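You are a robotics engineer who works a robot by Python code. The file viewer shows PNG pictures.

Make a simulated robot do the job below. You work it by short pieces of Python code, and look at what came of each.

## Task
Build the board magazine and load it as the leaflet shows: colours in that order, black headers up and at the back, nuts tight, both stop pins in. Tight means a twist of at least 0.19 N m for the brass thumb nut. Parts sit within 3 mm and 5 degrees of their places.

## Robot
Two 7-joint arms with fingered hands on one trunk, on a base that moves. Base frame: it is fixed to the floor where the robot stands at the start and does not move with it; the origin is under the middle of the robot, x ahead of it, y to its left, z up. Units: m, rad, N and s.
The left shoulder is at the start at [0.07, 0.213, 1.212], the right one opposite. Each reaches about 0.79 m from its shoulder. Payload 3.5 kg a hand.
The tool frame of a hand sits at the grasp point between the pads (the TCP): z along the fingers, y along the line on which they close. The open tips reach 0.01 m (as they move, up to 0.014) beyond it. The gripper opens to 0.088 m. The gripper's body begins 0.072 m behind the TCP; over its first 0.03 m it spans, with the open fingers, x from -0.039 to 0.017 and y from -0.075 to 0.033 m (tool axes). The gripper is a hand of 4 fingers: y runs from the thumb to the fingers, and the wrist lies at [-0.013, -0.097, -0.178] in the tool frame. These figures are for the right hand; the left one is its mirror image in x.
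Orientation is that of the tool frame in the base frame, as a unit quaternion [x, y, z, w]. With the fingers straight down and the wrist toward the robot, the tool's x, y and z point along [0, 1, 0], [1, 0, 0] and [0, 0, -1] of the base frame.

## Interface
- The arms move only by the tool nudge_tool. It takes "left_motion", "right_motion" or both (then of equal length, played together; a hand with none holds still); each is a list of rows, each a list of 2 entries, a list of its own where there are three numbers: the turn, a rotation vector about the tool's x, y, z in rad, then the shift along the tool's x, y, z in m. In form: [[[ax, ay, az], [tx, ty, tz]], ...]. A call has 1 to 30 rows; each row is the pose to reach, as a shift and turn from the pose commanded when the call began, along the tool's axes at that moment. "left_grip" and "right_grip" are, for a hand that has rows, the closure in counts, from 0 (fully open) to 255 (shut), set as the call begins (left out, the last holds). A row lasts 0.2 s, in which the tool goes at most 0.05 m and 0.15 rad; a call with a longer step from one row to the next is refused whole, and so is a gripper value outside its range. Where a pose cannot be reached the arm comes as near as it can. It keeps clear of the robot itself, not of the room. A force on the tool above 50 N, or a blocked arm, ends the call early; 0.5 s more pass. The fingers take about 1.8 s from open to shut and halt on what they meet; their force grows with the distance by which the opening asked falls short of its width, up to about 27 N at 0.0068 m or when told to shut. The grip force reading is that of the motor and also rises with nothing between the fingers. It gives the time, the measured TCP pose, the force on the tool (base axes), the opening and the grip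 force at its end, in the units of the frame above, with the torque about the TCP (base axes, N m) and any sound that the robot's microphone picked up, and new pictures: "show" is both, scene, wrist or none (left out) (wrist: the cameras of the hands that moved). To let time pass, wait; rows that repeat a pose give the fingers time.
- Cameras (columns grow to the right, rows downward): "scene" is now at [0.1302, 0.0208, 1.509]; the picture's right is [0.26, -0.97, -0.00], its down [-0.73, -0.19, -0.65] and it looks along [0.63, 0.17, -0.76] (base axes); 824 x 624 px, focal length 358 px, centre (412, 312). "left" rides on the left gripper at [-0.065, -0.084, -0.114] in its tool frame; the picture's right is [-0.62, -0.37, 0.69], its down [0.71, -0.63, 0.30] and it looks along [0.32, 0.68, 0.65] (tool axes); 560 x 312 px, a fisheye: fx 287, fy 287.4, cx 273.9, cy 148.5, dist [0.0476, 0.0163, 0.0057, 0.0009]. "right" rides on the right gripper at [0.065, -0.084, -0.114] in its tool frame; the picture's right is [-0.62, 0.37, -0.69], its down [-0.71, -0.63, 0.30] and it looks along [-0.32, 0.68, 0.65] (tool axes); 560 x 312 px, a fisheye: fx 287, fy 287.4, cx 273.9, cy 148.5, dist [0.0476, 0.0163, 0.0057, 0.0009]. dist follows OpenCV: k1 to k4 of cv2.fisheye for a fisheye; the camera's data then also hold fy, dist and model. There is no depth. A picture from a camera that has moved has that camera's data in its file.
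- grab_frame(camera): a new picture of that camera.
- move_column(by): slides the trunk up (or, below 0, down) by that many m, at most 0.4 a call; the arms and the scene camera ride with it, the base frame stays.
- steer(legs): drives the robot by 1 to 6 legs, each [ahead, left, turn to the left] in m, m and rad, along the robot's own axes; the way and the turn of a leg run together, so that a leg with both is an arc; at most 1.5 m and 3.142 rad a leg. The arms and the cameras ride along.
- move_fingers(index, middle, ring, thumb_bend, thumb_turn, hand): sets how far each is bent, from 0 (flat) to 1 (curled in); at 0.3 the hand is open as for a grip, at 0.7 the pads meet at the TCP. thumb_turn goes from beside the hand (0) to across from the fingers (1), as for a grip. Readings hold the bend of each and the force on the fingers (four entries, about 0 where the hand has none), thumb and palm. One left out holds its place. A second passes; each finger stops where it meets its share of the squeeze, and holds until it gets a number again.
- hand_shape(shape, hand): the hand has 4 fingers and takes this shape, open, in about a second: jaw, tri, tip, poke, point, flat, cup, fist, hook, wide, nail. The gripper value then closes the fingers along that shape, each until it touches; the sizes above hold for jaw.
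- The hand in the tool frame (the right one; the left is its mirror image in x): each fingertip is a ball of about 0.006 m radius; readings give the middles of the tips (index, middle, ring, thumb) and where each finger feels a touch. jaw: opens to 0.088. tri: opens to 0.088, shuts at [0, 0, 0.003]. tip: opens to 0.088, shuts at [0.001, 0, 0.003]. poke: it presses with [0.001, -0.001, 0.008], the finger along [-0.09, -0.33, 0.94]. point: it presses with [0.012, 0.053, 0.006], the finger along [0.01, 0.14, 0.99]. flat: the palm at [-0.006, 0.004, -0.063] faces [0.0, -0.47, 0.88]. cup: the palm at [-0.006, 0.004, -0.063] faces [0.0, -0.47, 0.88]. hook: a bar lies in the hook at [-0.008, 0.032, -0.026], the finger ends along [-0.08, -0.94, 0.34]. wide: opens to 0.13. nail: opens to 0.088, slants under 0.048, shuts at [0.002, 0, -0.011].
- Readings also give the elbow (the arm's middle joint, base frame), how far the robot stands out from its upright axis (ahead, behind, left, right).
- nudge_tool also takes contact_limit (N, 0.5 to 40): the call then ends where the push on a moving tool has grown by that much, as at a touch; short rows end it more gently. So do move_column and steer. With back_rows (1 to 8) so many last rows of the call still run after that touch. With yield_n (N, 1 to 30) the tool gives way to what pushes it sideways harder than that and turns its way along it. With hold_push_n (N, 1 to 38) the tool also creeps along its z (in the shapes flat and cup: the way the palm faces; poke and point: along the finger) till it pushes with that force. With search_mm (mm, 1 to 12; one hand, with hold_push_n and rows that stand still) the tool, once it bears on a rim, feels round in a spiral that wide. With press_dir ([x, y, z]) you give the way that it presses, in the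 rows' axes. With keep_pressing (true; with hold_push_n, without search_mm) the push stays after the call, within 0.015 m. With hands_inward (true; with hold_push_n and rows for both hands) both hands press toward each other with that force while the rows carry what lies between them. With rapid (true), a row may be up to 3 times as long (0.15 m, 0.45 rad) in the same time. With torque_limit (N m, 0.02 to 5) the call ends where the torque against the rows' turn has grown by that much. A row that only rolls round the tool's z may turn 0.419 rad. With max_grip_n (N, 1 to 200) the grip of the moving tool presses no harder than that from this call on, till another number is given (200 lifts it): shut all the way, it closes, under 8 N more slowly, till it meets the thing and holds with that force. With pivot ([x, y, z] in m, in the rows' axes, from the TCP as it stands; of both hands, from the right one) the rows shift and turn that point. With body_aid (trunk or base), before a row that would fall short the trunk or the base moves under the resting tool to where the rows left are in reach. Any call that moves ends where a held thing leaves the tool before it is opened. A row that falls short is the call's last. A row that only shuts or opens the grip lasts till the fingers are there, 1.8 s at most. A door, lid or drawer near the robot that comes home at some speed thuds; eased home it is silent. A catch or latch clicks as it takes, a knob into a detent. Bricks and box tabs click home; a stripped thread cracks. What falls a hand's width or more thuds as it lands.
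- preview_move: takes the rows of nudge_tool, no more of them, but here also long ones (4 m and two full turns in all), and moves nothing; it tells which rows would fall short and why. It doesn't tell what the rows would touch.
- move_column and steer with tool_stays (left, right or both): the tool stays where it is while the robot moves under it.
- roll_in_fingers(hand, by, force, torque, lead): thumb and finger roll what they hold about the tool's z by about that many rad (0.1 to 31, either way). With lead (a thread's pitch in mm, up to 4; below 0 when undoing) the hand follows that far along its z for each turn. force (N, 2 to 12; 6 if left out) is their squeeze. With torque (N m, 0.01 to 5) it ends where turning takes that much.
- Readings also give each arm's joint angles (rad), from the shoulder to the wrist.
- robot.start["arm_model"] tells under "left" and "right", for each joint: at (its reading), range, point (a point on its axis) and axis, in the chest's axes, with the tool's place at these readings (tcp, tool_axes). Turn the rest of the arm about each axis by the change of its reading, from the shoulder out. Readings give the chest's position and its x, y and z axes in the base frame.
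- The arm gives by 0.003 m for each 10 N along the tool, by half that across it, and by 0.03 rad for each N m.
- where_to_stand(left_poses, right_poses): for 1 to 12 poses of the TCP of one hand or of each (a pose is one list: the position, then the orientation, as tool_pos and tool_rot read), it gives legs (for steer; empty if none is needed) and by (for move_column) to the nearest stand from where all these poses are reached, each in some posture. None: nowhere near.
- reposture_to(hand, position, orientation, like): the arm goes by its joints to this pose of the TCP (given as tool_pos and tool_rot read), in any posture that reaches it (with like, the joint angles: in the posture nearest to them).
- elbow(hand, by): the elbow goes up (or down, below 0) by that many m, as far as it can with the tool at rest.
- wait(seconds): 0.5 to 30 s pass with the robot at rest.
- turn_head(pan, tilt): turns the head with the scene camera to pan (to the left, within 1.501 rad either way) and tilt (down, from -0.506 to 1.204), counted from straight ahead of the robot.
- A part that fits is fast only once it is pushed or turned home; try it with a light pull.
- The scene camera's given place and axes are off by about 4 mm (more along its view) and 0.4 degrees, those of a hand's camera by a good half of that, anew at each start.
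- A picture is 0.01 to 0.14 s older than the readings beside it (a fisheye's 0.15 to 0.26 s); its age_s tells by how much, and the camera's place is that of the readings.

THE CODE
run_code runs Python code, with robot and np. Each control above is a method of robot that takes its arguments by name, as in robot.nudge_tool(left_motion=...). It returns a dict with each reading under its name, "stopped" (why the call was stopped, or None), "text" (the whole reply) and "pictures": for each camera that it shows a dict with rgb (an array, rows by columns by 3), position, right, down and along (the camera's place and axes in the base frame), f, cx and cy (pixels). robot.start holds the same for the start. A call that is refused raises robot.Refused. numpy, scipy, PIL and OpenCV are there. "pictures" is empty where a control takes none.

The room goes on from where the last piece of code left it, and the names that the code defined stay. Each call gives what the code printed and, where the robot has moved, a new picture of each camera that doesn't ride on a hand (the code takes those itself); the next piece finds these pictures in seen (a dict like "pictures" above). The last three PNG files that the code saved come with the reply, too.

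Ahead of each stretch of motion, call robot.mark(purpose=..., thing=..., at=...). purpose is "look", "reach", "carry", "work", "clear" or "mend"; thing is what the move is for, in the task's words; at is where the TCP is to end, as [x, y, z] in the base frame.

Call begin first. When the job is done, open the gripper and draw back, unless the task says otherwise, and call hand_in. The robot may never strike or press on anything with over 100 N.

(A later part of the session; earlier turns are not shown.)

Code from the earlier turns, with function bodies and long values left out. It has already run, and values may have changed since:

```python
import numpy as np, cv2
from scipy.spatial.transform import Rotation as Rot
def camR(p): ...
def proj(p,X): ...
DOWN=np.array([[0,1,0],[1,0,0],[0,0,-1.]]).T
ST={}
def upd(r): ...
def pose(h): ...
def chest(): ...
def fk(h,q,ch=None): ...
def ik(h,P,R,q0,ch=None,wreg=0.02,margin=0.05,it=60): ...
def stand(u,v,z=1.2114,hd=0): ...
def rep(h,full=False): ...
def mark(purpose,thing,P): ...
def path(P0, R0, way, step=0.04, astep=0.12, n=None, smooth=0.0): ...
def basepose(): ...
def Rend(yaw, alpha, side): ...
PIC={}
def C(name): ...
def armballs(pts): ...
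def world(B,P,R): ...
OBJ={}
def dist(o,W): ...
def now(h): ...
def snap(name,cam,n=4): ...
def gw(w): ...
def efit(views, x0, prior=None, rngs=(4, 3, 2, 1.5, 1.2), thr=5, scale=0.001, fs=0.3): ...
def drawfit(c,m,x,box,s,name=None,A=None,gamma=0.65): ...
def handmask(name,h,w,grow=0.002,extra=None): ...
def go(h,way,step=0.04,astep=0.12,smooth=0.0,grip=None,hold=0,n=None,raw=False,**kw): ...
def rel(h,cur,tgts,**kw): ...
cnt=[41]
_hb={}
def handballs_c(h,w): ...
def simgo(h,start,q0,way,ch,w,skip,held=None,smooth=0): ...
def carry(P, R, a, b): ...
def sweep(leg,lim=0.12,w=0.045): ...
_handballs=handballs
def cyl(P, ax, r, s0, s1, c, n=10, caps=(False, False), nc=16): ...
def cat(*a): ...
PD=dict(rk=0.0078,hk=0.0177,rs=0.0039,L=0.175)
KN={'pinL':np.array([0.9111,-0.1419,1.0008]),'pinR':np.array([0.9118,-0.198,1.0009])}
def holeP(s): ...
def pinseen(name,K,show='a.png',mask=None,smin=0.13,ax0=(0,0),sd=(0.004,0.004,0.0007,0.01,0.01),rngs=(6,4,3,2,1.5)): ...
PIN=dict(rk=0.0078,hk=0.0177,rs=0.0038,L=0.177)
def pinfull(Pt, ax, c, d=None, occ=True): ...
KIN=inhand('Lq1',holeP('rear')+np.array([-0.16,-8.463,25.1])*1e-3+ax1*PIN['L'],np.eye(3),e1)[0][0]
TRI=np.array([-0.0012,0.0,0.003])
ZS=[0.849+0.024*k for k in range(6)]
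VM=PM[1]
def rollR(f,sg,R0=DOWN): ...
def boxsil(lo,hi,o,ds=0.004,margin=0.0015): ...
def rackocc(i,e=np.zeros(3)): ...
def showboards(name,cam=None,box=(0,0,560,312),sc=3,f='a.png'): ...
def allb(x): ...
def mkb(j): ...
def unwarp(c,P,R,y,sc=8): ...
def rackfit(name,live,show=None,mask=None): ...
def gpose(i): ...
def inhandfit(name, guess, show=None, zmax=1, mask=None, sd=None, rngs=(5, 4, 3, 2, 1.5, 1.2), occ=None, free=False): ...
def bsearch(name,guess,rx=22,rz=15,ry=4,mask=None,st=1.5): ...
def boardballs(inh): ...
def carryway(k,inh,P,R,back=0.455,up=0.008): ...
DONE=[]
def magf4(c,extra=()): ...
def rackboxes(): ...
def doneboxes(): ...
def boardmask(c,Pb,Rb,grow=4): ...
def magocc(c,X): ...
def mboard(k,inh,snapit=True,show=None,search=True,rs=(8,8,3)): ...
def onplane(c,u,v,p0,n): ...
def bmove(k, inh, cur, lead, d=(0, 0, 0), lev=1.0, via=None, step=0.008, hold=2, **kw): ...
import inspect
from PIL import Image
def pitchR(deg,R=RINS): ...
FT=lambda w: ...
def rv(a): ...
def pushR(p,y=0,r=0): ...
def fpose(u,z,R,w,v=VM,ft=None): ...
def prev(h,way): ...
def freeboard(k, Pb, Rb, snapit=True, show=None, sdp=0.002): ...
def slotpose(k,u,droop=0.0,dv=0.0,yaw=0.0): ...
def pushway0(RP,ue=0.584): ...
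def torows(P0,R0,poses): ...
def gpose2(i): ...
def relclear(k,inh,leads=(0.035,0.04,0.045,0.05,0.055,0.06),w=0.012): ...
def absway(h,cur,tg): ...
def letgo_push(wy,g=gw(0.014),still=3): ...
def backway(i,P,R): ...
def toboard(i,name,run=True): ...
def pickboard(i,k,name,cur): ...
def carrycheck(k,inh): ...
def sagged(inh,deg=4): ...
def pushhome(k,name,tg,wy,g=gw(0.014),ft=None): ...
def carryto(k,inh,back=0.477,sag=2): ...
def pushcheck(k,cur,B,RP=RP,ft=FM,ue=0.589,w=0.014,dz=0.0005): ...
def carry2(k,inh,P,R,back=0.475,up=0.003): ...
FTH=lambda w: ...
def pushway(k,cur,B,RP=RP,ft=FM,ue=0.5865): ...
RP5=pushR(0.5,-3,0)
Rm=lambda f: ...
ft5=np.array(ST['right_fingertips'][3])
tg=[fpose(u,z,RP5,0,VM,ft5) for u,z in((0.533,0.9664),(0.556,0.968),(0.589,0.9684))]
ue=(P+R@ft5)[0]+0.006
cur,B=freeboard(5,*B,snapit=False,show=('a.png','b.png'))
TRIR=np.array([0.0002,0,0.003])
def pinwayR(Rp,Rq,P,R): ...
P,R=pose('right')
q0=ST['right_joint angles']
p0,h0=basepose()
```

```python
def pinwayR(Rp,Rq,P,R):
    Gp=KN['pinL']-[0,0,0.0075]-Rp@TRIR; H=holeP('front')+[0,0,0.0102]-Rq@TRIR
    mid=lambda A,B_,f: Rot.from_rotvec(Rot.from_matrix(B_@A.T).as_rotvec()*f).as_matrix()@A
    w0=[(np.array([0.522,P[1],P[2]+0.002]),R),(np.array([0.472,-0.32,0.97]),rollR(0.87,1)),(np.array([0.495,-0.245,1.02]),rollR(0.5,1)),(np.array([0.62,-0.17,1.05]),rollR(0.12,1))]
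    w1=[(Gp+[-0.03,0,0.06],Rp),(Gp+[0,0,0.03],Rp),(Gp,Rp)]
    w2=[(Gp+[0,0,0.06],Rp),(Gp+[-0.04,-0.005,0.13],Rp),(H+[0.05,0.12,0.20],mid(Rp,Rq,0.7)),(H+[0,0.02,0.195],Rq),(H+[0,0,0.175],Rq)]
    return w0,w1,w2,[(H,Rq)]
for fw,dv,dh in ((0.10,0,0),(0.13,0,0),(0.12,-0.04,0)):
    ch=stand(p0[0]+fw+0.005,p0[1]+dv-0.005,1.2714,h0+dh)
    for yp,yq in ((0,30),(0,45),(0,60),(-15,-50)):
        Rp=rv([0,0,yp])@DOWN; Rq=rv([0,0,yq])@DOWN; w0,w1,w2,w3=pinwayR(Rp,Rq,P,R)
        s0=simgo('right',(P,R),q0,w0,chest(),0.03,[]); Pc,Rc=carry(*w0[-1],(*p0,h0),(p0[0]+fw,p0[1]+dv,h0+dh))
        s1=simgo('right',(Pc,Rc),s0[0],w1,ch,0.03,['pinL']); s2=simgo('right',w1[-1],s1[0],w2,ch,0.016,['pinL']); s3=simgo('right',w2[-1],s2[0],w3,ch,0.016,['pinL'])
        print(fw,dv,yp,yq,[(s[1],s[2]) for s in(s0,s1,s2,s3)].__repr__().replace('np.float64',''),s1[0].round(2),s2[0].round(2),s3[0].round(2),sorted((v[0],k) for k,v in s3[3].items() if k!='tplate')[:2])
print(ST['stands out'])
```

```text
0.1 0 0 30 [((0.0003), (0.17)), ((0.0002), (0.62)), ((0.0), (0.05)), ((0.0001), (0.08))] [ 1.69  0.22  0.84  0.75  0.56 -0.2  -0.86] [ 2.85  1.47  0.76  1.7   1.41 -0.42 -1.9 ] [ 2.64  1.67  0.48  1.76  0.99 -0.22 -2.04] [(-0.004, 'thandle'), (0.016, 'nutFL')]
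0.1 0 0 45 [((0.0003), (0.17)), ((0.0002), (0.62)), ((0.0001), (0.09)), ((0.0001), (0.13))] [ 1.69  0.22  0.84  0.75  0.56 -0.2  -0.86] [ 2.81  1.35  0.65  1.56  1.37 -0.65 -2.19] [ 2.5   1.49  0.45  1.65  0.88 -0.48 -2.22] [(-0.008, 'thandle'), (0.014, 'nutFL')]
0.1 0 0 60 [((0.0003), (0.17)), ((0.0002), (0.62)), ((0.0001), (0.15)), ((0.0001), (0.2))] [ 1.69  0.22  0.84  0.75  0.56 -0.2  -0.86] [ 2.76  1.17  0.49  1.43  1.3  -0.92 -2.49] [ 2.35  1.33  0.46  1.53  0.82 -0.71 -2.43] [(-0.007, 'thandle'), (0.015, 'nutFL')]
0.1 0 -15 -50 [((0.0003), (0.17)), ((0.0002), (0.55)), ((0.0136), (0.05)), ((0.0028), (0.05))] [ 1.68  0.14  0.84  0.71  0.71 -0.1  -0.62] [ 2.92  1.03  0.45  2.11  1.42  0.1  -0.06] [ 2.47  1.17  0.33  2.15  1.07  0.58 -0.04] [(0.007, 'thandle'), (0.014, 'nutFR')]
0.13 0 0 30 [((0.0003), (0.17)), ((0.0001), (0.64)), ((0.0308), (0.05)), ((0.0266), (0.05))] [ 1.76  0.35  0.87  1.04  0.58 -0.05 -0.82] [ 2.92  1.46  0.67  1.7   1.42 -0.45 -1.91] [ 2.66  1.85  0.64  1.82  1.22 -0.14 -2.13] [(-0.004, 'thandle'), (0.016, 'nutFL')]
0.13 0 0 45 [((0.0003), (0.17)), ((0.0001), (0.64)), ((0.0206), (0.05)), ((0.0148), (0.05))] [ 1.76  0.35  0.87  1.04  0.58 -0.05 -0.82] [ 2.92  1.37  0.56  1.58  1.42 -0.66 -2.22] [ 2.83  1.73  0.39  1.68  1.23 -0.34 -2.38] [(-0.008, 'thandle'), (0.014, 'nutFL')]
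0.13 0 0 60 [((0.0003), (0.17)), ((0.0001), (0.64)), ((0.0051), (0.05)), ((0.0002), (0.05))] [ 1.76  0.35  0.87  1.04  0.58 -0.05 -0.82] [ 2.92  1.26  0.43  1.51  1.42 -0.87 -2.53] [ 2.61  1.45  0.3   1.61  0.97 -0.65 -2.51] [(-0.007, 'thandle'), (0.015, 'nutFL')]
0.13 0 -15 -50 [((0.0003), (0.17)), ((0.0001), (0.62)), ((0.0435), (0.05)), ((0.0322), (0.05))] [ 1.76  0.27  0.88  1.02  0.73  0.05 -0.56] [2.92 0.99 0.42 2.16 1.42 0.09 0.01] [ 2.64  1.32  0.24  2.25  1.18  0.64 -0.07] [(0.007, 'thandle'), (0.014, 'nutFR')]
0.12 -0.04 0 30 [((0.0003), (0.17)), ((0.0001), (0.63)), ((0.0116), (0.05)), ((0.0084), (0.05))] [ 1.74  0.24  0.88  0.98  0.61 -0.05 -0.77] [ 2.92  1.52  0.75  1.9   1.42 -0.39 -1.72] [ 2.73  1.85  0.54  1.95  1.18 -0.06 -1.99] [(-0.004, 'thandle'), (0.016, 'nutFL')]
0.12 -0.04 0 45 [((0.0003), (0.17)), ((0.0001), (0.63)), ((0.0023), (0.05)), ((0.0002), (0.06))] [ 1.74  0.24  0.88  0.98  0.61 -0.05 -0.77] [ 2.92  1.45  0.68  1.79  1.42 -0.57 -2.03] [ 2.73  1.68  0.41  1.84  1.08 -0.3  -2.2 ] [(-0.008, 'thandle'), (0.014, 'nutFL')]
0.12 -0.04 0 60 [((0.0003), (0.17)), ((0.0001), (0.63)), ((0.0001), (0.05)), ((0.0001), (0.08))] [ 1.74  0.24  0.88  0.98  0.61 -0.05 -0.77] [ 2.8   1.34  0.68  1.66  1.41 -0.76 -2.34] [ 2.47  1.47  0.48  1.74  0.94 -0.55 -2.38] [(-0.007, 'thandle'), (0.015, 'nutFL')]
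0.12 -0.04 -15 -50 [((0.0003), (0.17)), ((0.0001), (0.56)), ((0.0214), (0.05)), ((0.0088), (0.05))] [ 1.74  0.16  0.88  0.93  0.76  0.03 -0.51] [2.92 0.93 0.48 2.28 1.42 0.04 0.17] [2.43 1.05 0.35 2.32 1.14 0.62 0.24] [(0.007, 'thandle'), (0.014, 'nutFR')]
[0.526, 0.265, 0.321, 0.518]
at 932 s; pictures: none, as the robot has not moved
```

```python
def triballs(h,w):
    Bj=_handballs(h,w,True).copy(); sg=1 if h=='right' else -1
    Bj[26:39]=np.array([[sg*-0.026,y,z,0.009] for y,z in zip(np.interp(np.linspace(0,2,13),[0,1,2],[0.02,0.027,-0.006]),np.interp(np.linspace(0,2,13),[0,1,2],[-0.068,-0.03,-0.047]))])
    Bj[7:13,0]+=sg*0.002; Bj[20:26,0]+=sg*0.001; return Bj
for w_ in (0.0161,0.0301): _hb[('right',w_)]=triballs('right',w_)
for fw in (0.075,0.09):
    ch=stand(p0[0]+fw+0.005,p0[1]-0.005,1.2714,h0)
    for lean in (-6,0,6):
      for yq in (45,60,72):
        L_=rv([0,lean,0]); Rp=DOWN@L_; Rq=rv([0,0,yq])@Rp; w0,w1,w2,w3=pinwayR(Rp,Rq,P,R)
        s0=simgo('right',(P,R),q0,w0,chest(),0.03,[]); Pc,Rc=carry(*w0[-1],(*p0,h0),(p0[0]+fw,p0[1],h0))
        s1=simgo('right',(Pc,Rc),s0[0],w1,ch,0.0301,['pinL']); s2=simgo('right',w1[-1],s1[0],w2,ch,0.0161,['pinL']); s3=simgo('right',w2[-1],s2[0],w3,ch,0.0301,['pinL'])
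        print(fw,lean,yq,[(s[1],s[2]) for s in(s1,s2,s3)].__repr__().replace('np.float64',''),s1[0][3].round(2),s2[0].round(2),s3[0].round(2),sorted((v[0],k) for k,v in s3[3].items())[:3])
```

```text
0.075 -6 45 [((0.0002), (0.23)), ((0.0002), (0.15)), ((0.0001), (0.2))] 0.26 [ 2.69  1.36  0.79  1.59  1.3  -0.55 -2.17] [ 2.35  1.48  0.59  1.68  0.79 -0.39 -2.22] [(0.003, 'thandle'), (0.003, 'tplate'), (0.009, 'nutFL')]
0.075 -6 60 [((0.0002), (0.23)), ((0.0002), (0.17)), ((0.0001), (0.23))] 0.26 [ 2.66  1.22  0.66  1.44  1.28 -0.8  -2.48] [ 2.26  1.35  0.58  1.55  0.78 -0.62 -2.44] [(0.003, 'tplate'), (0.009, 'thandle'), (0.012, 'nutFL')]
0.075 -6 72 [((0.0002), (0.23)), ((0.0002), (0.21)), ((0.0), (0.27))] 0.26 [ 2.63  1.07  0.51  1.33  1.24 -1.03 -2.72] [ 2.2   1.24  0.56  1.44  0.78 -0.8  -2.63] [(0.003, 'tplate'), (0.01, 'nutFL'), (0.014, 'thandle')]
0.075 0 45 [((0.0002), (0.23)), ((0.0002), (0.16)), ((0.0001), (0.22))] 0.26 [ 2.65  1.27  0.73  1.48  1.29 -0.69 -2.18] [ 2.27  1.39  0.61  1.58  0.77 -0.53 -2.16] [(0.002, 'thandle'), (0.004, 'tplate'), (0.01, 'nutFL')]
0.075 0 60 [((0.0002), (0.23)), ((0.0002), (0.21)), ((0.0), (0.26))] 0.26 [ 2.62  1.1   0.56  1.34  1.24 -0.96 -2.48] [ 2.19  1.26  0.59  1.45  0.77 -0.75 -2.39] [(0.004, 'tplate'), (0.009, 'thandle'), (0.011, 'nutFL')]
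0.075 0 72 [((0.0002), (0.23)), ((0.0002), (0.28)), ((0.0), (0.33))] 0.26 [ 2.58  0.93  0.36  1.24  1.15 -1.22 -2.69] [ 2.14  1.13  0.54  1.34  0.77 -0.92 -2.58] [(0.004, 'tplate'), (0.01, 'nutFL'), (0.012, 'thandle')]
0.075 6 45 [((0.0003), (0.2)), ((0.0002), (0.15)), ((0.0), (0.21))] 0.24 [ 2.58  1.19  0.71  1.36  1.3  -0.83 -2.2 ] [ 2.16  1.32  0.66  1.47  0.78 -0.66 -2.13] [(0.001, 'thandle'), (0.003, 'tplate'), (0.01, 'nutFL')]
0.075 6 60 [((0.0003), (0.2)), ((0.0002), (0.22)), ((0.0), (0.28))] 0.24 [ 2.54  0.98  0.46  1.22  1.22 -1.15 -2.49] [ 2.1   1.17  0.61  1.33  0.8  -0.89 -2.37] [(0.003, 'tplate'), (0.006, 'thandle'), (0.011, 'nutFL')]
0.075 6 72 [((0.0003), (0.2)), ((0.0002), (0.24)), ((0.0), (0.37))] 0.24 [ 2.5   0.81  0.24  1.16  1.05 -1.4  -2.64] [ 2.07  1.03  0.51  1.22  0.77 -1.06 -2.54] [(0.003, 'tplate'), (0.009, 'nutFL'), (0.009, 'thandle')]
0.09 -6 45 [((0.0002), (0.52)), ((0.0002), (0.11)), ((0.0002), (0.14))] 0.61 [ 2.84  1.39  0.67  1.64  1.33 -0.54 -2.18] [ 2.57  1.55  0.43  1.72  0.87 -0.36 -2.26] [(0.003, 'thandle'), (0.003, 'tplate'), (0.009, 'nutFL')]
0.09 -6 60 [((0.0002), (0.52)), ((0.0002), (0.14)), ((0.0001), (0.19))] 0.61 [ 2.8   1.25  0.54  1.51  1.28 -0.8  -2.47] [ 2.42  1.39  0.44  1.6   0.8  -0.6  -2.45] [(0.003, 'tplate'), (0.009, 'thandle'), (0.012, 'nutFL')]
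0.09 -6 72 [((0.0002), (0.52)), ((0.0002), (0.18)), ((0.0001), (0.25))] 0.61 [ 2.74  1.09  0.4   1.41  1.21 -1.03 -2.69] [ 2.32  1.27  0.44  1.5   0.77 -0.79 -2.62] [(0.003, 'tplate'), (0.01, 'nutFL'), (0.014, 'thandle')]
0.09 0 45 [((0.0002), (0.56)), ((0.0002), (0.15)), ((0.0001), (0.19))] 0.61 [ 2.78  1.31  0.63  1.54  1.31 -0.68 -2.18] [ 2.44  1.44  0.47  1.63  0.81 -0.51 -2.19] [(0.002, 'thandle'), (0.004, 'tplate'), (0.01, 'nutFL')]
0.09 0 60 [((0.0002), (0.56)), ((0.0002), (0.2)), ((0.0001), (0.26))] 0.61 [ 2.73  1.13  0.46  1.41  1.23 -0.96 -2.46] [ 2.31  1.29  0.47  1.5   0.77 -0.74 -2.39] [(0.004, 'tplate'), (0.009, 'thandle'), (0.011, 'nutFL')]
0.09 0 72 [((0.0002), (0.56)), ((0.0002), (0.24)), ((0.0), (0.32))] 0.61 [ 2.67  0.96  0.29  1.32  1.12 -1.2  -2.66] [ 2.24  1.16  0.43  1.41  0.75 -0.91 -2.57] [(0.004, 'tplate'), (0.01, 'nutFL'), (0.012, 'thandle')]
0.09 6 45 [((0.0002), (0.56)), ((0.0002), (0.18)), ((0.0001), (0.23))] 0.6 [ 2.72  1.21  0.56  1.43  1.27 -0.83 -2.18] [ 2.32  1.35  0.5   1.53  0.77 -0.65 -2.13] [(0.001, 'thandle'), (0.003, 'tplate'), (0.01, 'nutFL')]
0.09 6 60 [((0.0002), (0.56)), ((0.0002), (0.25)), ((0.0001), (0.33))] 0.6 [ 2.66  1.01  0.36  1.31  1.16 -1.14 -2.44] [ 2.22  1.2   0.47  1.4   0.75 -0.88 -2.34] [(0.003, 'tplate'), (0.006, 'thandle'), (0.011, 'nutFL')]
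0.09 6 72 [((0.0002), (0.56)), ((0.0002), (0.29)), ((0.0), (0.39))] 0.6 [ 2.6   0.84  0.17  1.25  0.99 -1.37 -2.58] [ 2.16  1.06  0.4   1.31  0.7  -1.04 -2.5 ] [(0.003, 'tplate'), (0.009, 'nutFL'), (0.009, 'thandle')]
at 932 s; pictures: none, as the robot has not moved
```

```python
fw=0.10; pb=p0+fw*np.array([np.cos(h0),np.sin(h0)]); print(pb)
PL,RL=carry(*pose('left'),(*p0,h0),(*pb,h0)); c=dict(C('L%d'%cnt[0])); c['position']=c['position']+np.r_[pb-p0,0]; H=holeP('front')
print(PL,c['position'],proj(c,np.array([H,H+[0,0,0.01],H+[0,0,0.04],H-[0,0,0.152]])).round())
W=world(handballs_c('left',0.03),PL,RL); print({o:round(float(dist(OBJ[o],W).min()),3) for o in OBJ if dist(OBJ[o],W).min()<0.1})
P,R=pose('right')
way=[(np.array([0.522,P[1],P[2]]),R),(np.array([0.472,-0.32,0.965]),rollR(0.87,1)),(np.array([0.49,-0.24,1.02]),rollR(0.5,1)),(np.array([0.59,-0.165,1.05]),rollR(0.14,1)),(np.array([0.72,-0.135,1.06]),DOWN)]
s=simgo('right',(P,R),ST['right_joint angles'],way,chest(),0.07,[],smooth=0.7); print(s[:3],{k:v[:2] for k,v in s[3].items()}); print(prev('right',way))
WL=np.vstack([world(handballs_c('left',0.03),*pose('left')),armballs(fk('left',ST['left_joint angles'])[2])])
print('to the left hand',min((np.linalg.norm(world(handballs_c('right',0.07),*p_)[:,None,:3]-WL[None,:,:3],axis=2)-world(handballs_c('right',0.07),*p_)[:,None,3]-WL[None,:,3]).min() for p_ in path(P,R,way,0.02,0.08,None,0.7)))
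```

```text
[0.2214 0.121 ]
[ 0.6008 -0.033   0.9537] [0.48   0.0657 0.9718] [[374.  32.]
 [368.  28.]
 [352.  14.]
 [452. 106.]]
{'orange': 0.089}
(array([ 1.9876,  0.5393,  0.9375,  1.4807,  0.7494,  0.0873, -0.7252]), np.float64(0.0002), np.float64(0.17)) {'table': (0.049, 0.02), 'base': (0.041, 0.02), 'rodFL': (0.039, 0.02), 'rodFR': (0.055, 0.02), 'colL': (0.028, 0.02), 'colR': (0.042, 0.02), 'tplate': (0.007, 0.02), 'thandle': (0.046, 0.02), 'nutFR': (0.054, 0.02), 'nutFL': (0.048, 0.02), 'in0': (0.036, 0.02), 'in1': (0.019, 0.02), 'in2': (0.018, 0.02), 'in3': (0.034, 0.02), 'in4': (0.026, 0.02), 'in5': (0.017, 0.02)}
every row is in reach
to the left hand 0.12965312785911207
at 932 s; pictures: scene
```

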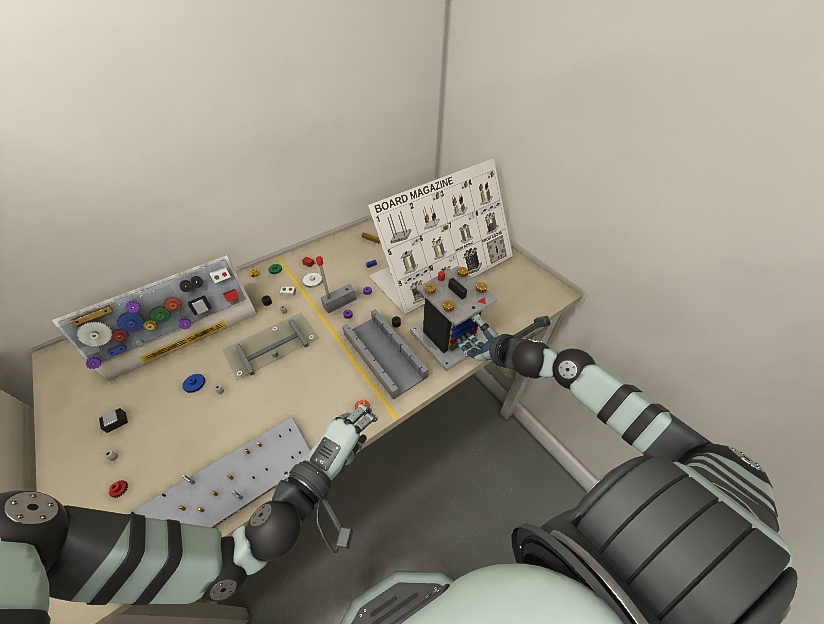

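```python
Gp=KN['pinL']-[0,0,0.0075]-DOWN@TRIR
mark('reach','front stop pin',Gp)
r=go('right',way,step=0.034,astep=0.13,smooth=0.7,raw=True); rep('right')
assert not r['stopped']
sweep([0.10,0,0])
r=upd(robot.steer(legs=[[0.10,0,0]])); print(r['stopped'],basepose(),chest()[0]); rep('right'); rep('left')
cnt[0]+=1; now('left'); now('right'); snap('L%d'%cnt[0],'left',4); snap('R%d'%cnt[0],'right',4)
im=np.vstack([PIC['L%d'%cnt[0]]['rgb'],PIC['R%d'%cnt[0]]['rgb']]); Image.fromarray(im.astype(np.uint8)).resize((1120,1248)).save('c.png')
```

```text
right P [ 0.7184 -0.1349  1.057 ] z [ 0.002 -0.003 -1.   ] y [ 1.    -0.002  0.002] F [ 0.2 -0.4 -0.4] T [0.   0.01 0.01] w 0.0696 gf 0.0
   q [2.0, 0.555, 0.93, 1.52, 0.747, 0.11, -0.712] elbow [ 0.394 -0.255  1.364] chest [0.1274 0.129  1.2698] stopped None t 938.5
leg [0.1 0.  0. ] umax 0.221 {'table': 0.102, 'pinL': 0.08, 'gearplate': 0.094, 'orange': 0.086}
None (array([0.2183, 0.1173]), np.float64(-0.12355650890285455)) [0.2279 0.1156 1.2706]
right P [ 0.8179 -0.1458  1.0546] z [ 0.001 -0.004 -1.   ] y [ 1.    -0.002  0.001] F [-0.  -0.4 -0.2] T [-0.05 -0.03  0.02] w 0.0696 gf 0.1
   q [1.998, 0.553, 0.929, 1.517, 0.747, 0.108, -0.714] elbow [ 0.492 -0.267  1.365] chest [0.2279 0.1156 1.2706] stopped None t 940.2
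left P [ 0.6014 -0.0322  0.9501] z [ 0.307 -0.65  -0.695] y [ 0.295 -0.629  0.719] F [0.4 0.1 0.7] T [-0.03 -0.04  0.01] w 0.0286 gf 0.0
   q [1.333, 0.201, 0.527, 1.874, -1.185, 0.51, -2.08] elbow [0.602 0.331 1.178] chest [0.2279 0.1156 1.2706] stopped None t 940.2
at 940 s; pictures: scene, c.png
```

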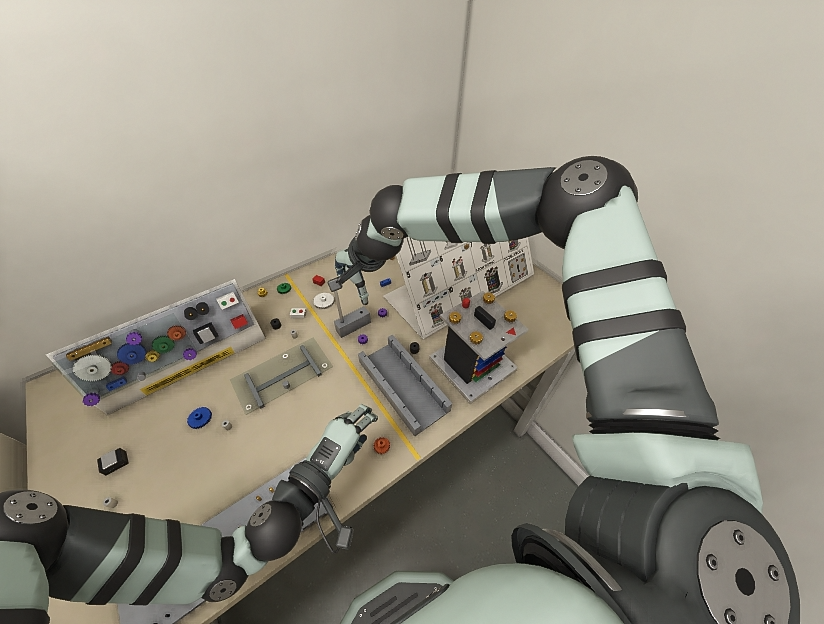

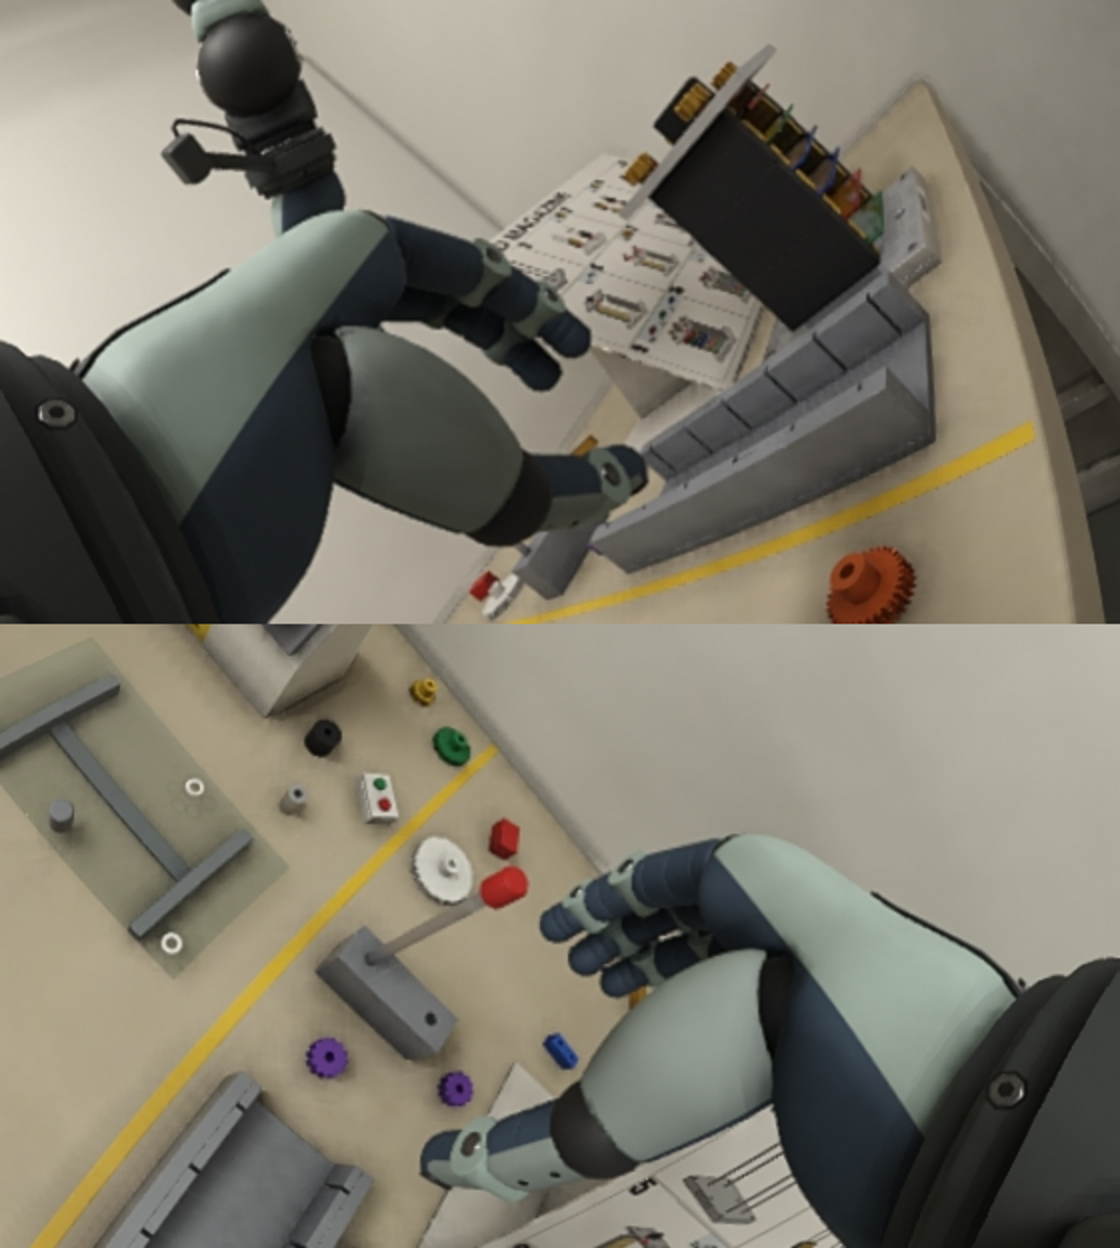

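```python
print(PD if isinstance(PD,dict) else 'PD clobbered')
def pinmodel(P,ax,c,d=None,smin=None,s0=0.004,tip=False):
    d=d or PIN; smin=d['L'] if smin is None else smin
    return cat(cyl(P,ax,d['rk'],-d['hk'],0,c,5,(True,True)),cyl(P,ax,d['rs'],-smin,-d['hk']-s0,c,max(3,int((smin-d['hk'])/0.005)),(tip,False)))
K1=pinseen('R%d'%cnt[0],KN['pinL'],show='b.png'); print(K1)
r=upd(robot.hand_shape(shape='tri',hand='right')); rep('right')
Gp=K1-[0,0,0.0075]-DOWN@TRIR
way=[(Gp+[-0.025,0,0.05],DOWN),(Gp+[0,0,0.028],DOWN)]; t=prev('right',way+[(Gp,DOWN),(Gp+[0,0,0.06],DOWN),(Gp+[-0.04,-0.005,0.13],DOWN)]); print(t)
assert t.startswith('every')
r=go('right',way,step=0.018,smooth=0.7,grip=gw(0.032),hold=2,raw=True); rep('right'); print(ST['right_fingertips'])
cnt[0]+=1; now('right'); snap('R%d'%cnt[0],'right',5)
K2=pinseen('R%d'%cnt[0],K1,show='a.png'); print(K2)
```

```text
{'rk': 0.0078, 'hk': 0.0177, 'rs': 0.0039, 'L': 0.175}
R176 [75] 0.14 [ 2.3  0.3 -0.4 -2.5 -0.5] knob middle in tool [ 3.77 94.8  64.65]
[ 0.9134 -0.1416  1.0004]
right P [ 0.8179 -0.1456  1.057 ] z [ 0.002 -0.003 -1.   ] y [ 1.    -0.002  0.002] F [ 0.1 -0.4  0.8] T [ 0.02  0.03 -0.02] w 0.0819 gf 0.1
   q [1.998, 0.555, 0.929, 1.518, 0.745, 0.11, -0.712] elbow [ 0.492 -0.267  1.365] chest [0.225  0.1165 1.2702] stopped None t 941.1
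every row is in reach
right P [ 0.913  -0.1424  1.0238] z [ 0.  0. -1.] y [1. 0. 0.] F [-0.2  0.6  0. ] T [-0.01 -0.01  0.  ] w 0.0325 gf 0.0
   q [1.761, 0.222, 0.866, 0.803, 0.623, -0.199, -0.841] elbow [ 0.546 -0.179  1.307] chest [0.2256 0.1168 1.2702] stopped None t 943.7
[[0.0071, 0.0226, 0.0024], [-0.007, 0.0214, 0.003], [-0.0211, -0.0062, -0.0453], [0.0002, -0.0224, 0.0018]]
R177 [74] 0.18 [-2.4 -1.2 -0.1 -3.1 -4.1] knob middle in tool [-1.49 -2.09 31.57]
[ 0.911  -0.1429  1.0003]
at 944 s; pictures: scene, b.png, a.png
```

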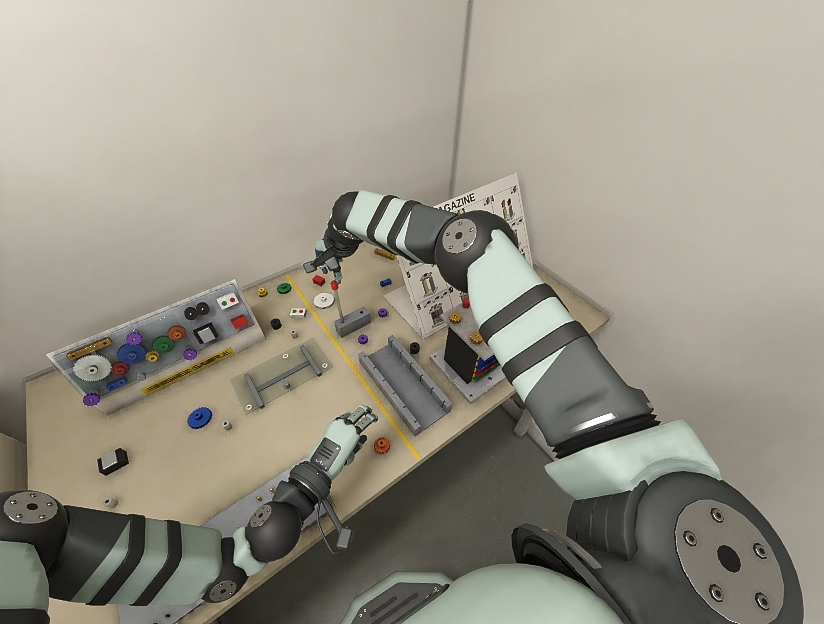

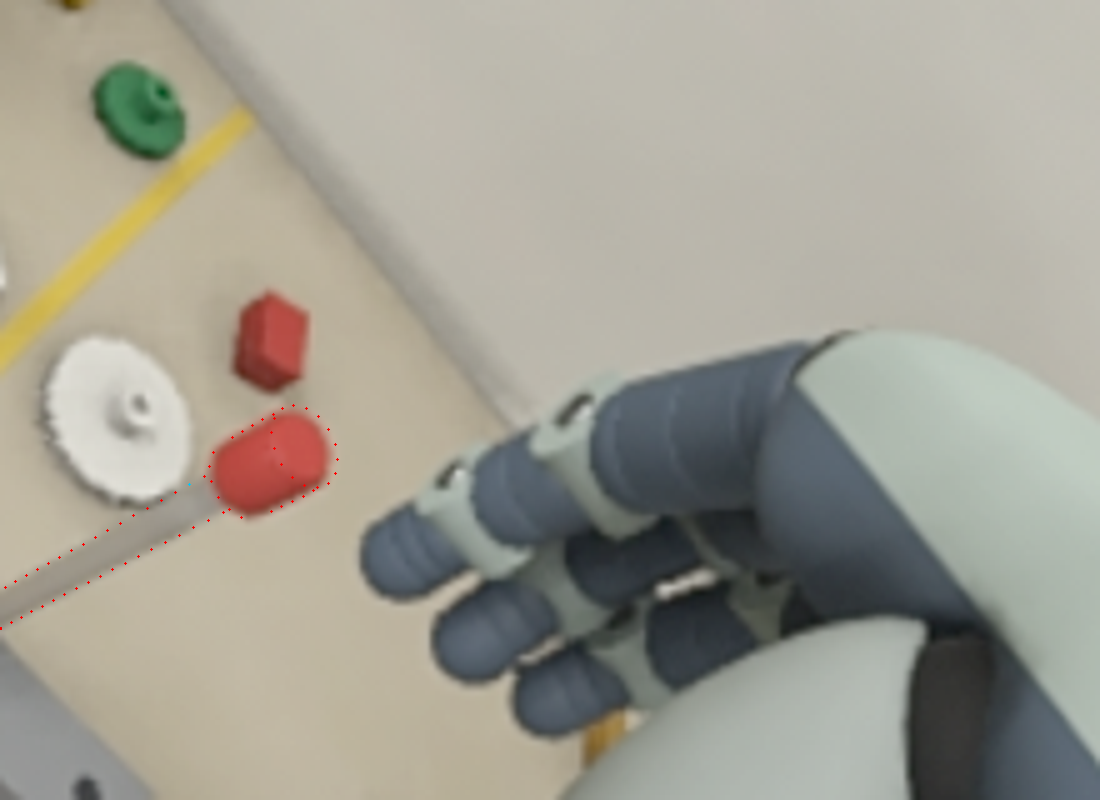

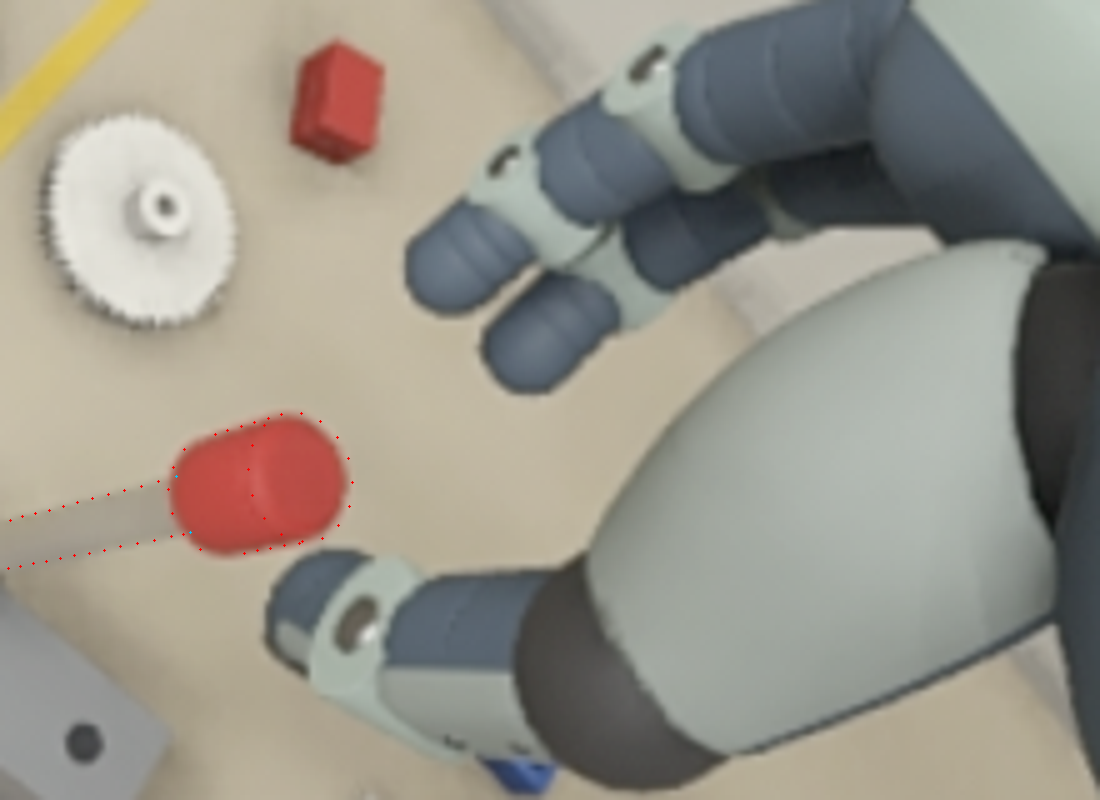

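```python
nm='R%d'%cnt[0]; c=C(nm); Pt_,Rt_=PIC[nm]['tool']
tips=np.array([[0.007,0.022,0.003],[-0.0075,0.022,0.003],[0.0,-0.0225,0.002]])
def ballm(x,c):
    out=[]
    for j,t in enumerate(tips):
        X0=Pt_+Rt_@(t+x[:3]); d=X0-c['position']; d/=np.linalg.norm(d); ez=Rt_[:,2]-d*(Rt_[:,2]@d); ez/=np.linalg.norm(ez); ey=np.cross(d,ez); th=np.linspace(-1.5,1.5,11)
        out.append((X0+(0.006+x[3])*(np.outer(np.cos(th),ez)+np.outer(np.sin(th),ey)),-np.outer(np.sin(th),ez)+np.outer(np.cos(th),ey),np.ones(11,bool)))
    return cat(*out)
x,info=efit([(c,ballm,None,1)],np.zeros(4),prior=lambda x:x/[0.002,0.002,0.0005,0.0003],rngs=(4,3,2,1.5),thr=3); print((x*1000).round(2),info['n'],info['med'])
drawfit(c,ballm,x,(190,130,330,270),7,'a.png',info['A'][0])
print((Rt_.T@(K2-[0,0,0.0075]-Pt_)*1000).round(2), Pt_, pose('right')[0])
```

```text
[-1.76 -1.29 -0.39 -0.09] [32] 0.2020804262730626
[-1.49 -2.09 30.07] [ 0.9131 -0.1414  1.0228] [ 0.9131 -0.1414  1.0228]
at 944 s; pictures: a.png
```

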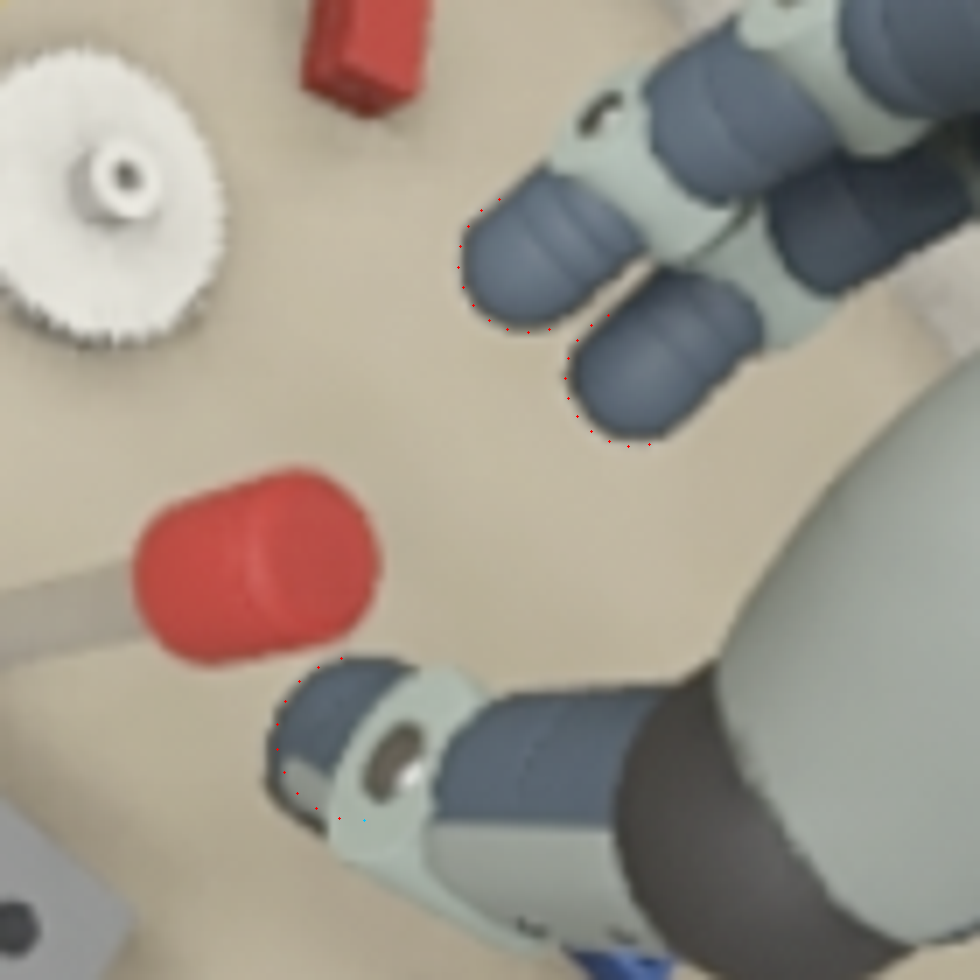

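```python
TRIR=np.array([-0.002,-0.0006,0.0026]); cur=(Pt_,Rt_); Gp=K2-[0,0,0.0078]-DOWN@TRIR
r=rel('right',cur,[(Gp+[0,0,0.016],DOWN),(Gp,DOWN)],step=0.005,raw=True,hold=2,contact_limit=3); rep('right')
cnt[0]+=1; now('right'); snap('R%d'%cnt[0],'right',5); nm='R%d'%cnt[0]
def tipmask(name,tips,r=0.0075):
    c=C(name); P,R=PIC[name]['tool']; return handmask(name,'right',0.032,grow=0.0)
Bt=triballs('right',0.032); Bt[:,:3]+=[-0.0018,-0.0013,0]
def ballmask(c,W,grow=0.001):
    m=np.zeros(c['rgb'].shape[:2],np.uint8)
    for b in W:
        q=(b[:3]-c['position'])@camR(c)
        if q[2]<0.06: continue
        d=b[:3]-c['position']; d/=np.linalg.norm(d); e1=np.cross(d,[0,0,1.]); e1/=np.linalg.norm(e1); e2=np.cross(d,e1); th=np.linspace(0,6.283,16)
        uv=proj(c,b[:3]+(b[3]+grow)*(np.outer(np.cos(th),e1)+np.outer(np.sin(th),e2)))
        if np.abs(uv).max()<5000: cv2.fillConvexPoly(m,uv.round().astype(np.int32),1)
    return m
mk=ballmask(C(nm),world(Bt[39:51],*PIC[nm]['tool']),0.002)
K3=pinseen(nm,K2,show='a.png',mask=mk); print(K3)
```

```text
right P [ 0.9109 -0.1414  0.9963] z [ 0.  0. -1.] y [1. 0. 0.] F [-0.1 -0.5 -0.1] T [0.   0.   0.03] w 0.0325 gf 0.2
   q [1.709, 0.218, 0.853, 0.792, 0.581, -0.171, -0.834] elbow [ 0.552 -0.18   1.291] chest [0.2253 0.117  1.2707] stopped None t 945.5
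R178 [70] 0.19 [ 1.1  0.2  0.4 -1.2 -3.5] knob middle in tool [-1.79  0.97  5.4 ]
[ 0.9121 -0.1427  1.0007]
at 946 s; pictures: scene, a.png
```

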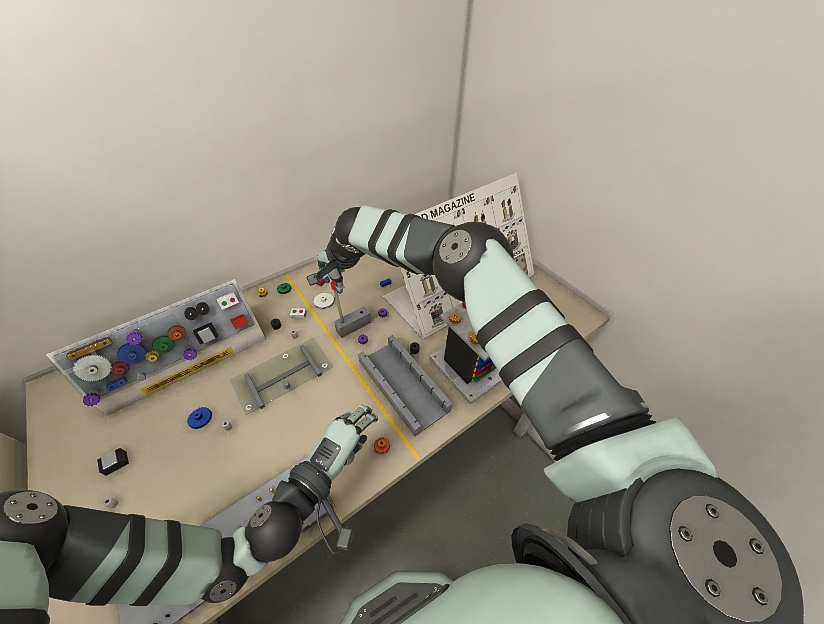

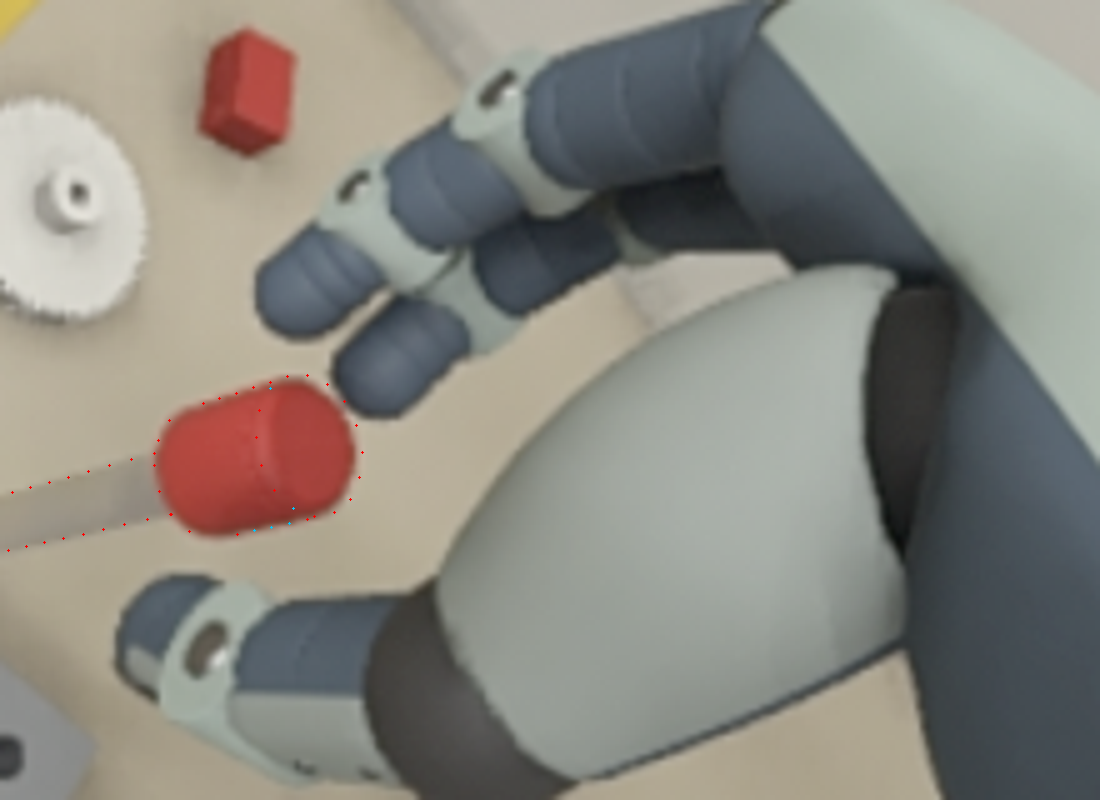

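```python
P,R=pose('right'); T=(P+[0.001,0,-0.0013],R)
r=upd(robot.nudge_tool(right_motion=torows(P,R,[T]*7),right_grip=255,max_grip_n=8)); rep('right'); print(ST['right_finger forces'],ST['right_fingertips'])
cnt[0]+=1; now('right'); snap('R%d'%cnt[0],'right',5); nm='R%d'%cnt[0]
def trimask(name,w=0.0145,grow=0.0015):
    Bt=triballs('right',w); Bt[:,:3]+=[-0.0018,-0.0013,0]; return ballmask(C(name),world(Bt,*PIC[name]['tool']),grow)
K3=pinseen(nm,K3,show='a.png',mask=trimask(nm)); print(K3)
```

```text
right P [ 0.9125 -0.1403  0.9947] z [ 0.  0. -1.] y [1. 0. 0.] F [ 0.  -0.5  0.2] T [ 0.03 -0.    0.02] w 0.0081 gf 8.0
   q [1.702, 0.211, 0.852, 0.778, 0.578, -0.176, -0.836] elbow [ 0.55  -0.177  1.289] chest [0.2253 0.117  1.2707] stopped None t 947.4
[3.5, 4.5, 0.0, 0.0, 7.4, 0.0] [[0.0079, 0.0074, 0.0023], [-0.0064, 0.009, 0.0043], [-0.0213, -0.006, -0.0504], [-0.0002, -0.0132, 0.0013]]
R179 [50] 0.17 [ -0.2  -2.4   0.4  -7.6 -15.9] knob middle in tool [-3.   -2.4   3.47]
[ 0.9119 -0.1451  1.0011]
at 947 s; pictures: scene, a.png
```

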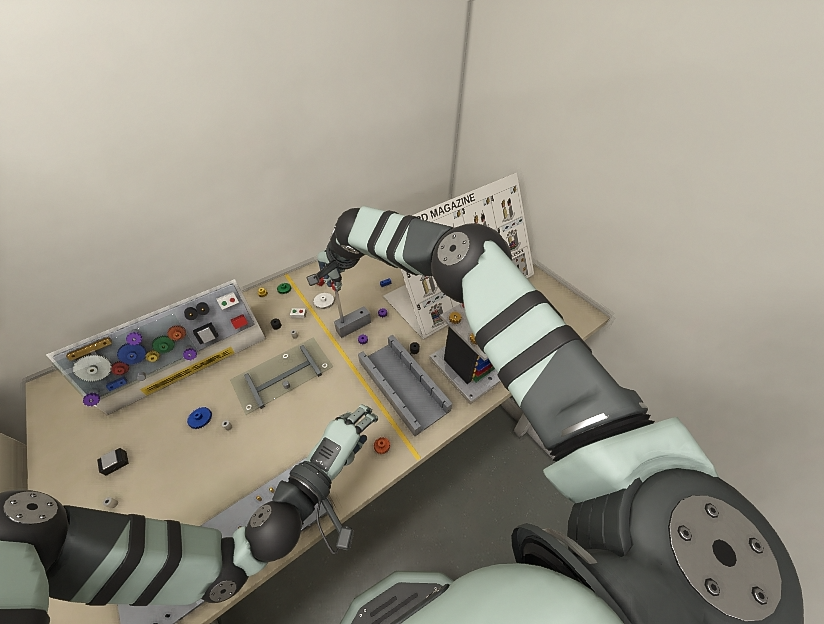

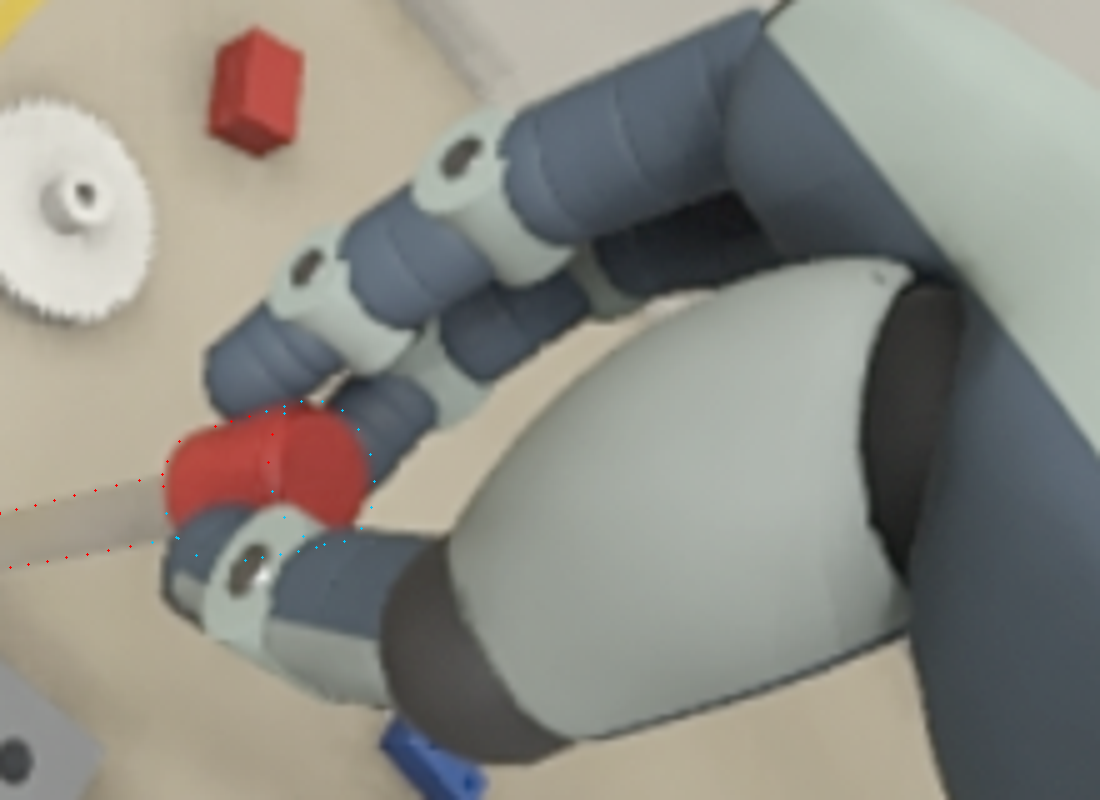

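```python
Rq=rv([0,0,65])@DOWN; Hq=holeP('front')
mark('carry','front stop pin',Hq+[0,0,0.013])
P,R=pose('right')
r=go('right',[(P+[0.0008,0.001,0.02],R),(P+[0.001,0.0015,0.058],R)],step=0.006,raw=True,hold=2,contact_limit=4); rep('right'); print(ST['right_finger forces'],ST['right_fingertips'])
cnt[0]+=1; now('right'); snap('R%d'%cnt[0],'right',5); nm='R%d'%cnt[0]
def pininhand(nm,inh,show='a.png',rngs=(6,4,3,2,1.5,1.2),smin=None):
    # inh: knob top and upward axis in the camera's tool frame
    c=C(nm); P,R=PIC[nm]['tool']; K=P+R@inh[0]; ax=R@inh[1]; mk=trimask(nm); piv=K-ax*0.009; e1=np.cross(ax,[1,0,0.]); e1/=np.linalg.norm(e1); e2=np.cross(ax,e1)
    def pp(x): a=ax+x[3]*e1+x[4]*e2; a/=np.linalg.norm(a); return piv+x[:3]+a*0.009,a
    def m(x,c):
        K_,a=pp(x); return pinfull(K_-a*PIN['L'],a,c)
    x,info=efit([(c,m,mk,1)],np.zeros(5),prior=lambda x:x/[0.001,0.001,0.001,0.05,0.05],rngs=rngs,thr=3); K_,a=pp(x)
    print(nm,info['n'],round(info['med'],2),'knob top in tool',(R.T@(K_-P)*1000).round(1),'lean in tool',np.degrees((R.T@a)[:2]).round(2),'sd',(info['sd']*1000).round(1))
    if show: drawfit(c,m,x,(90,160,300,260),6,show,info['A'][0])
    return R.T@(K_-P),R.T@a
INP=pininhand(nm,(np.array([-0.003,-0.0024,-0.0055]),np.array([0,0,-1.])))
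```

```text
right P [ 0.9131 -0.1403  1.0523] z [ 0.  0. -1.] y [1. 0. 0.] F [ 0.4 -0.7 -0.6] T [0.   0.03 0.01] w 0.0083 gf 7.5
   q [1.826, 0.22, 0.852, 0.831, 0.654, -0.229, -0.82] elbow [ 0.546 -0.18   1.326] chest [0.2253 0.1171 1.2707] stopped None t 950.2
[3.7, 4.4, 0.0, 0.0, 7.6, 0.0] [[0.0071, 0.0064, 0.0046], [-0.0066, 0.0076, 0.0034], [-0.0207, -0.0039, -0.0547], [-0.0002, -0.0132, 0.0013]]
R180 [107] 0.17 knob top in tool [-2.5 -3.6 -6.9] lean in tool [ 0.03 -0.24] sd [0.5 0.4 0.8 1.7 2.4]
at 950 s; pictures: scene, a.png
```

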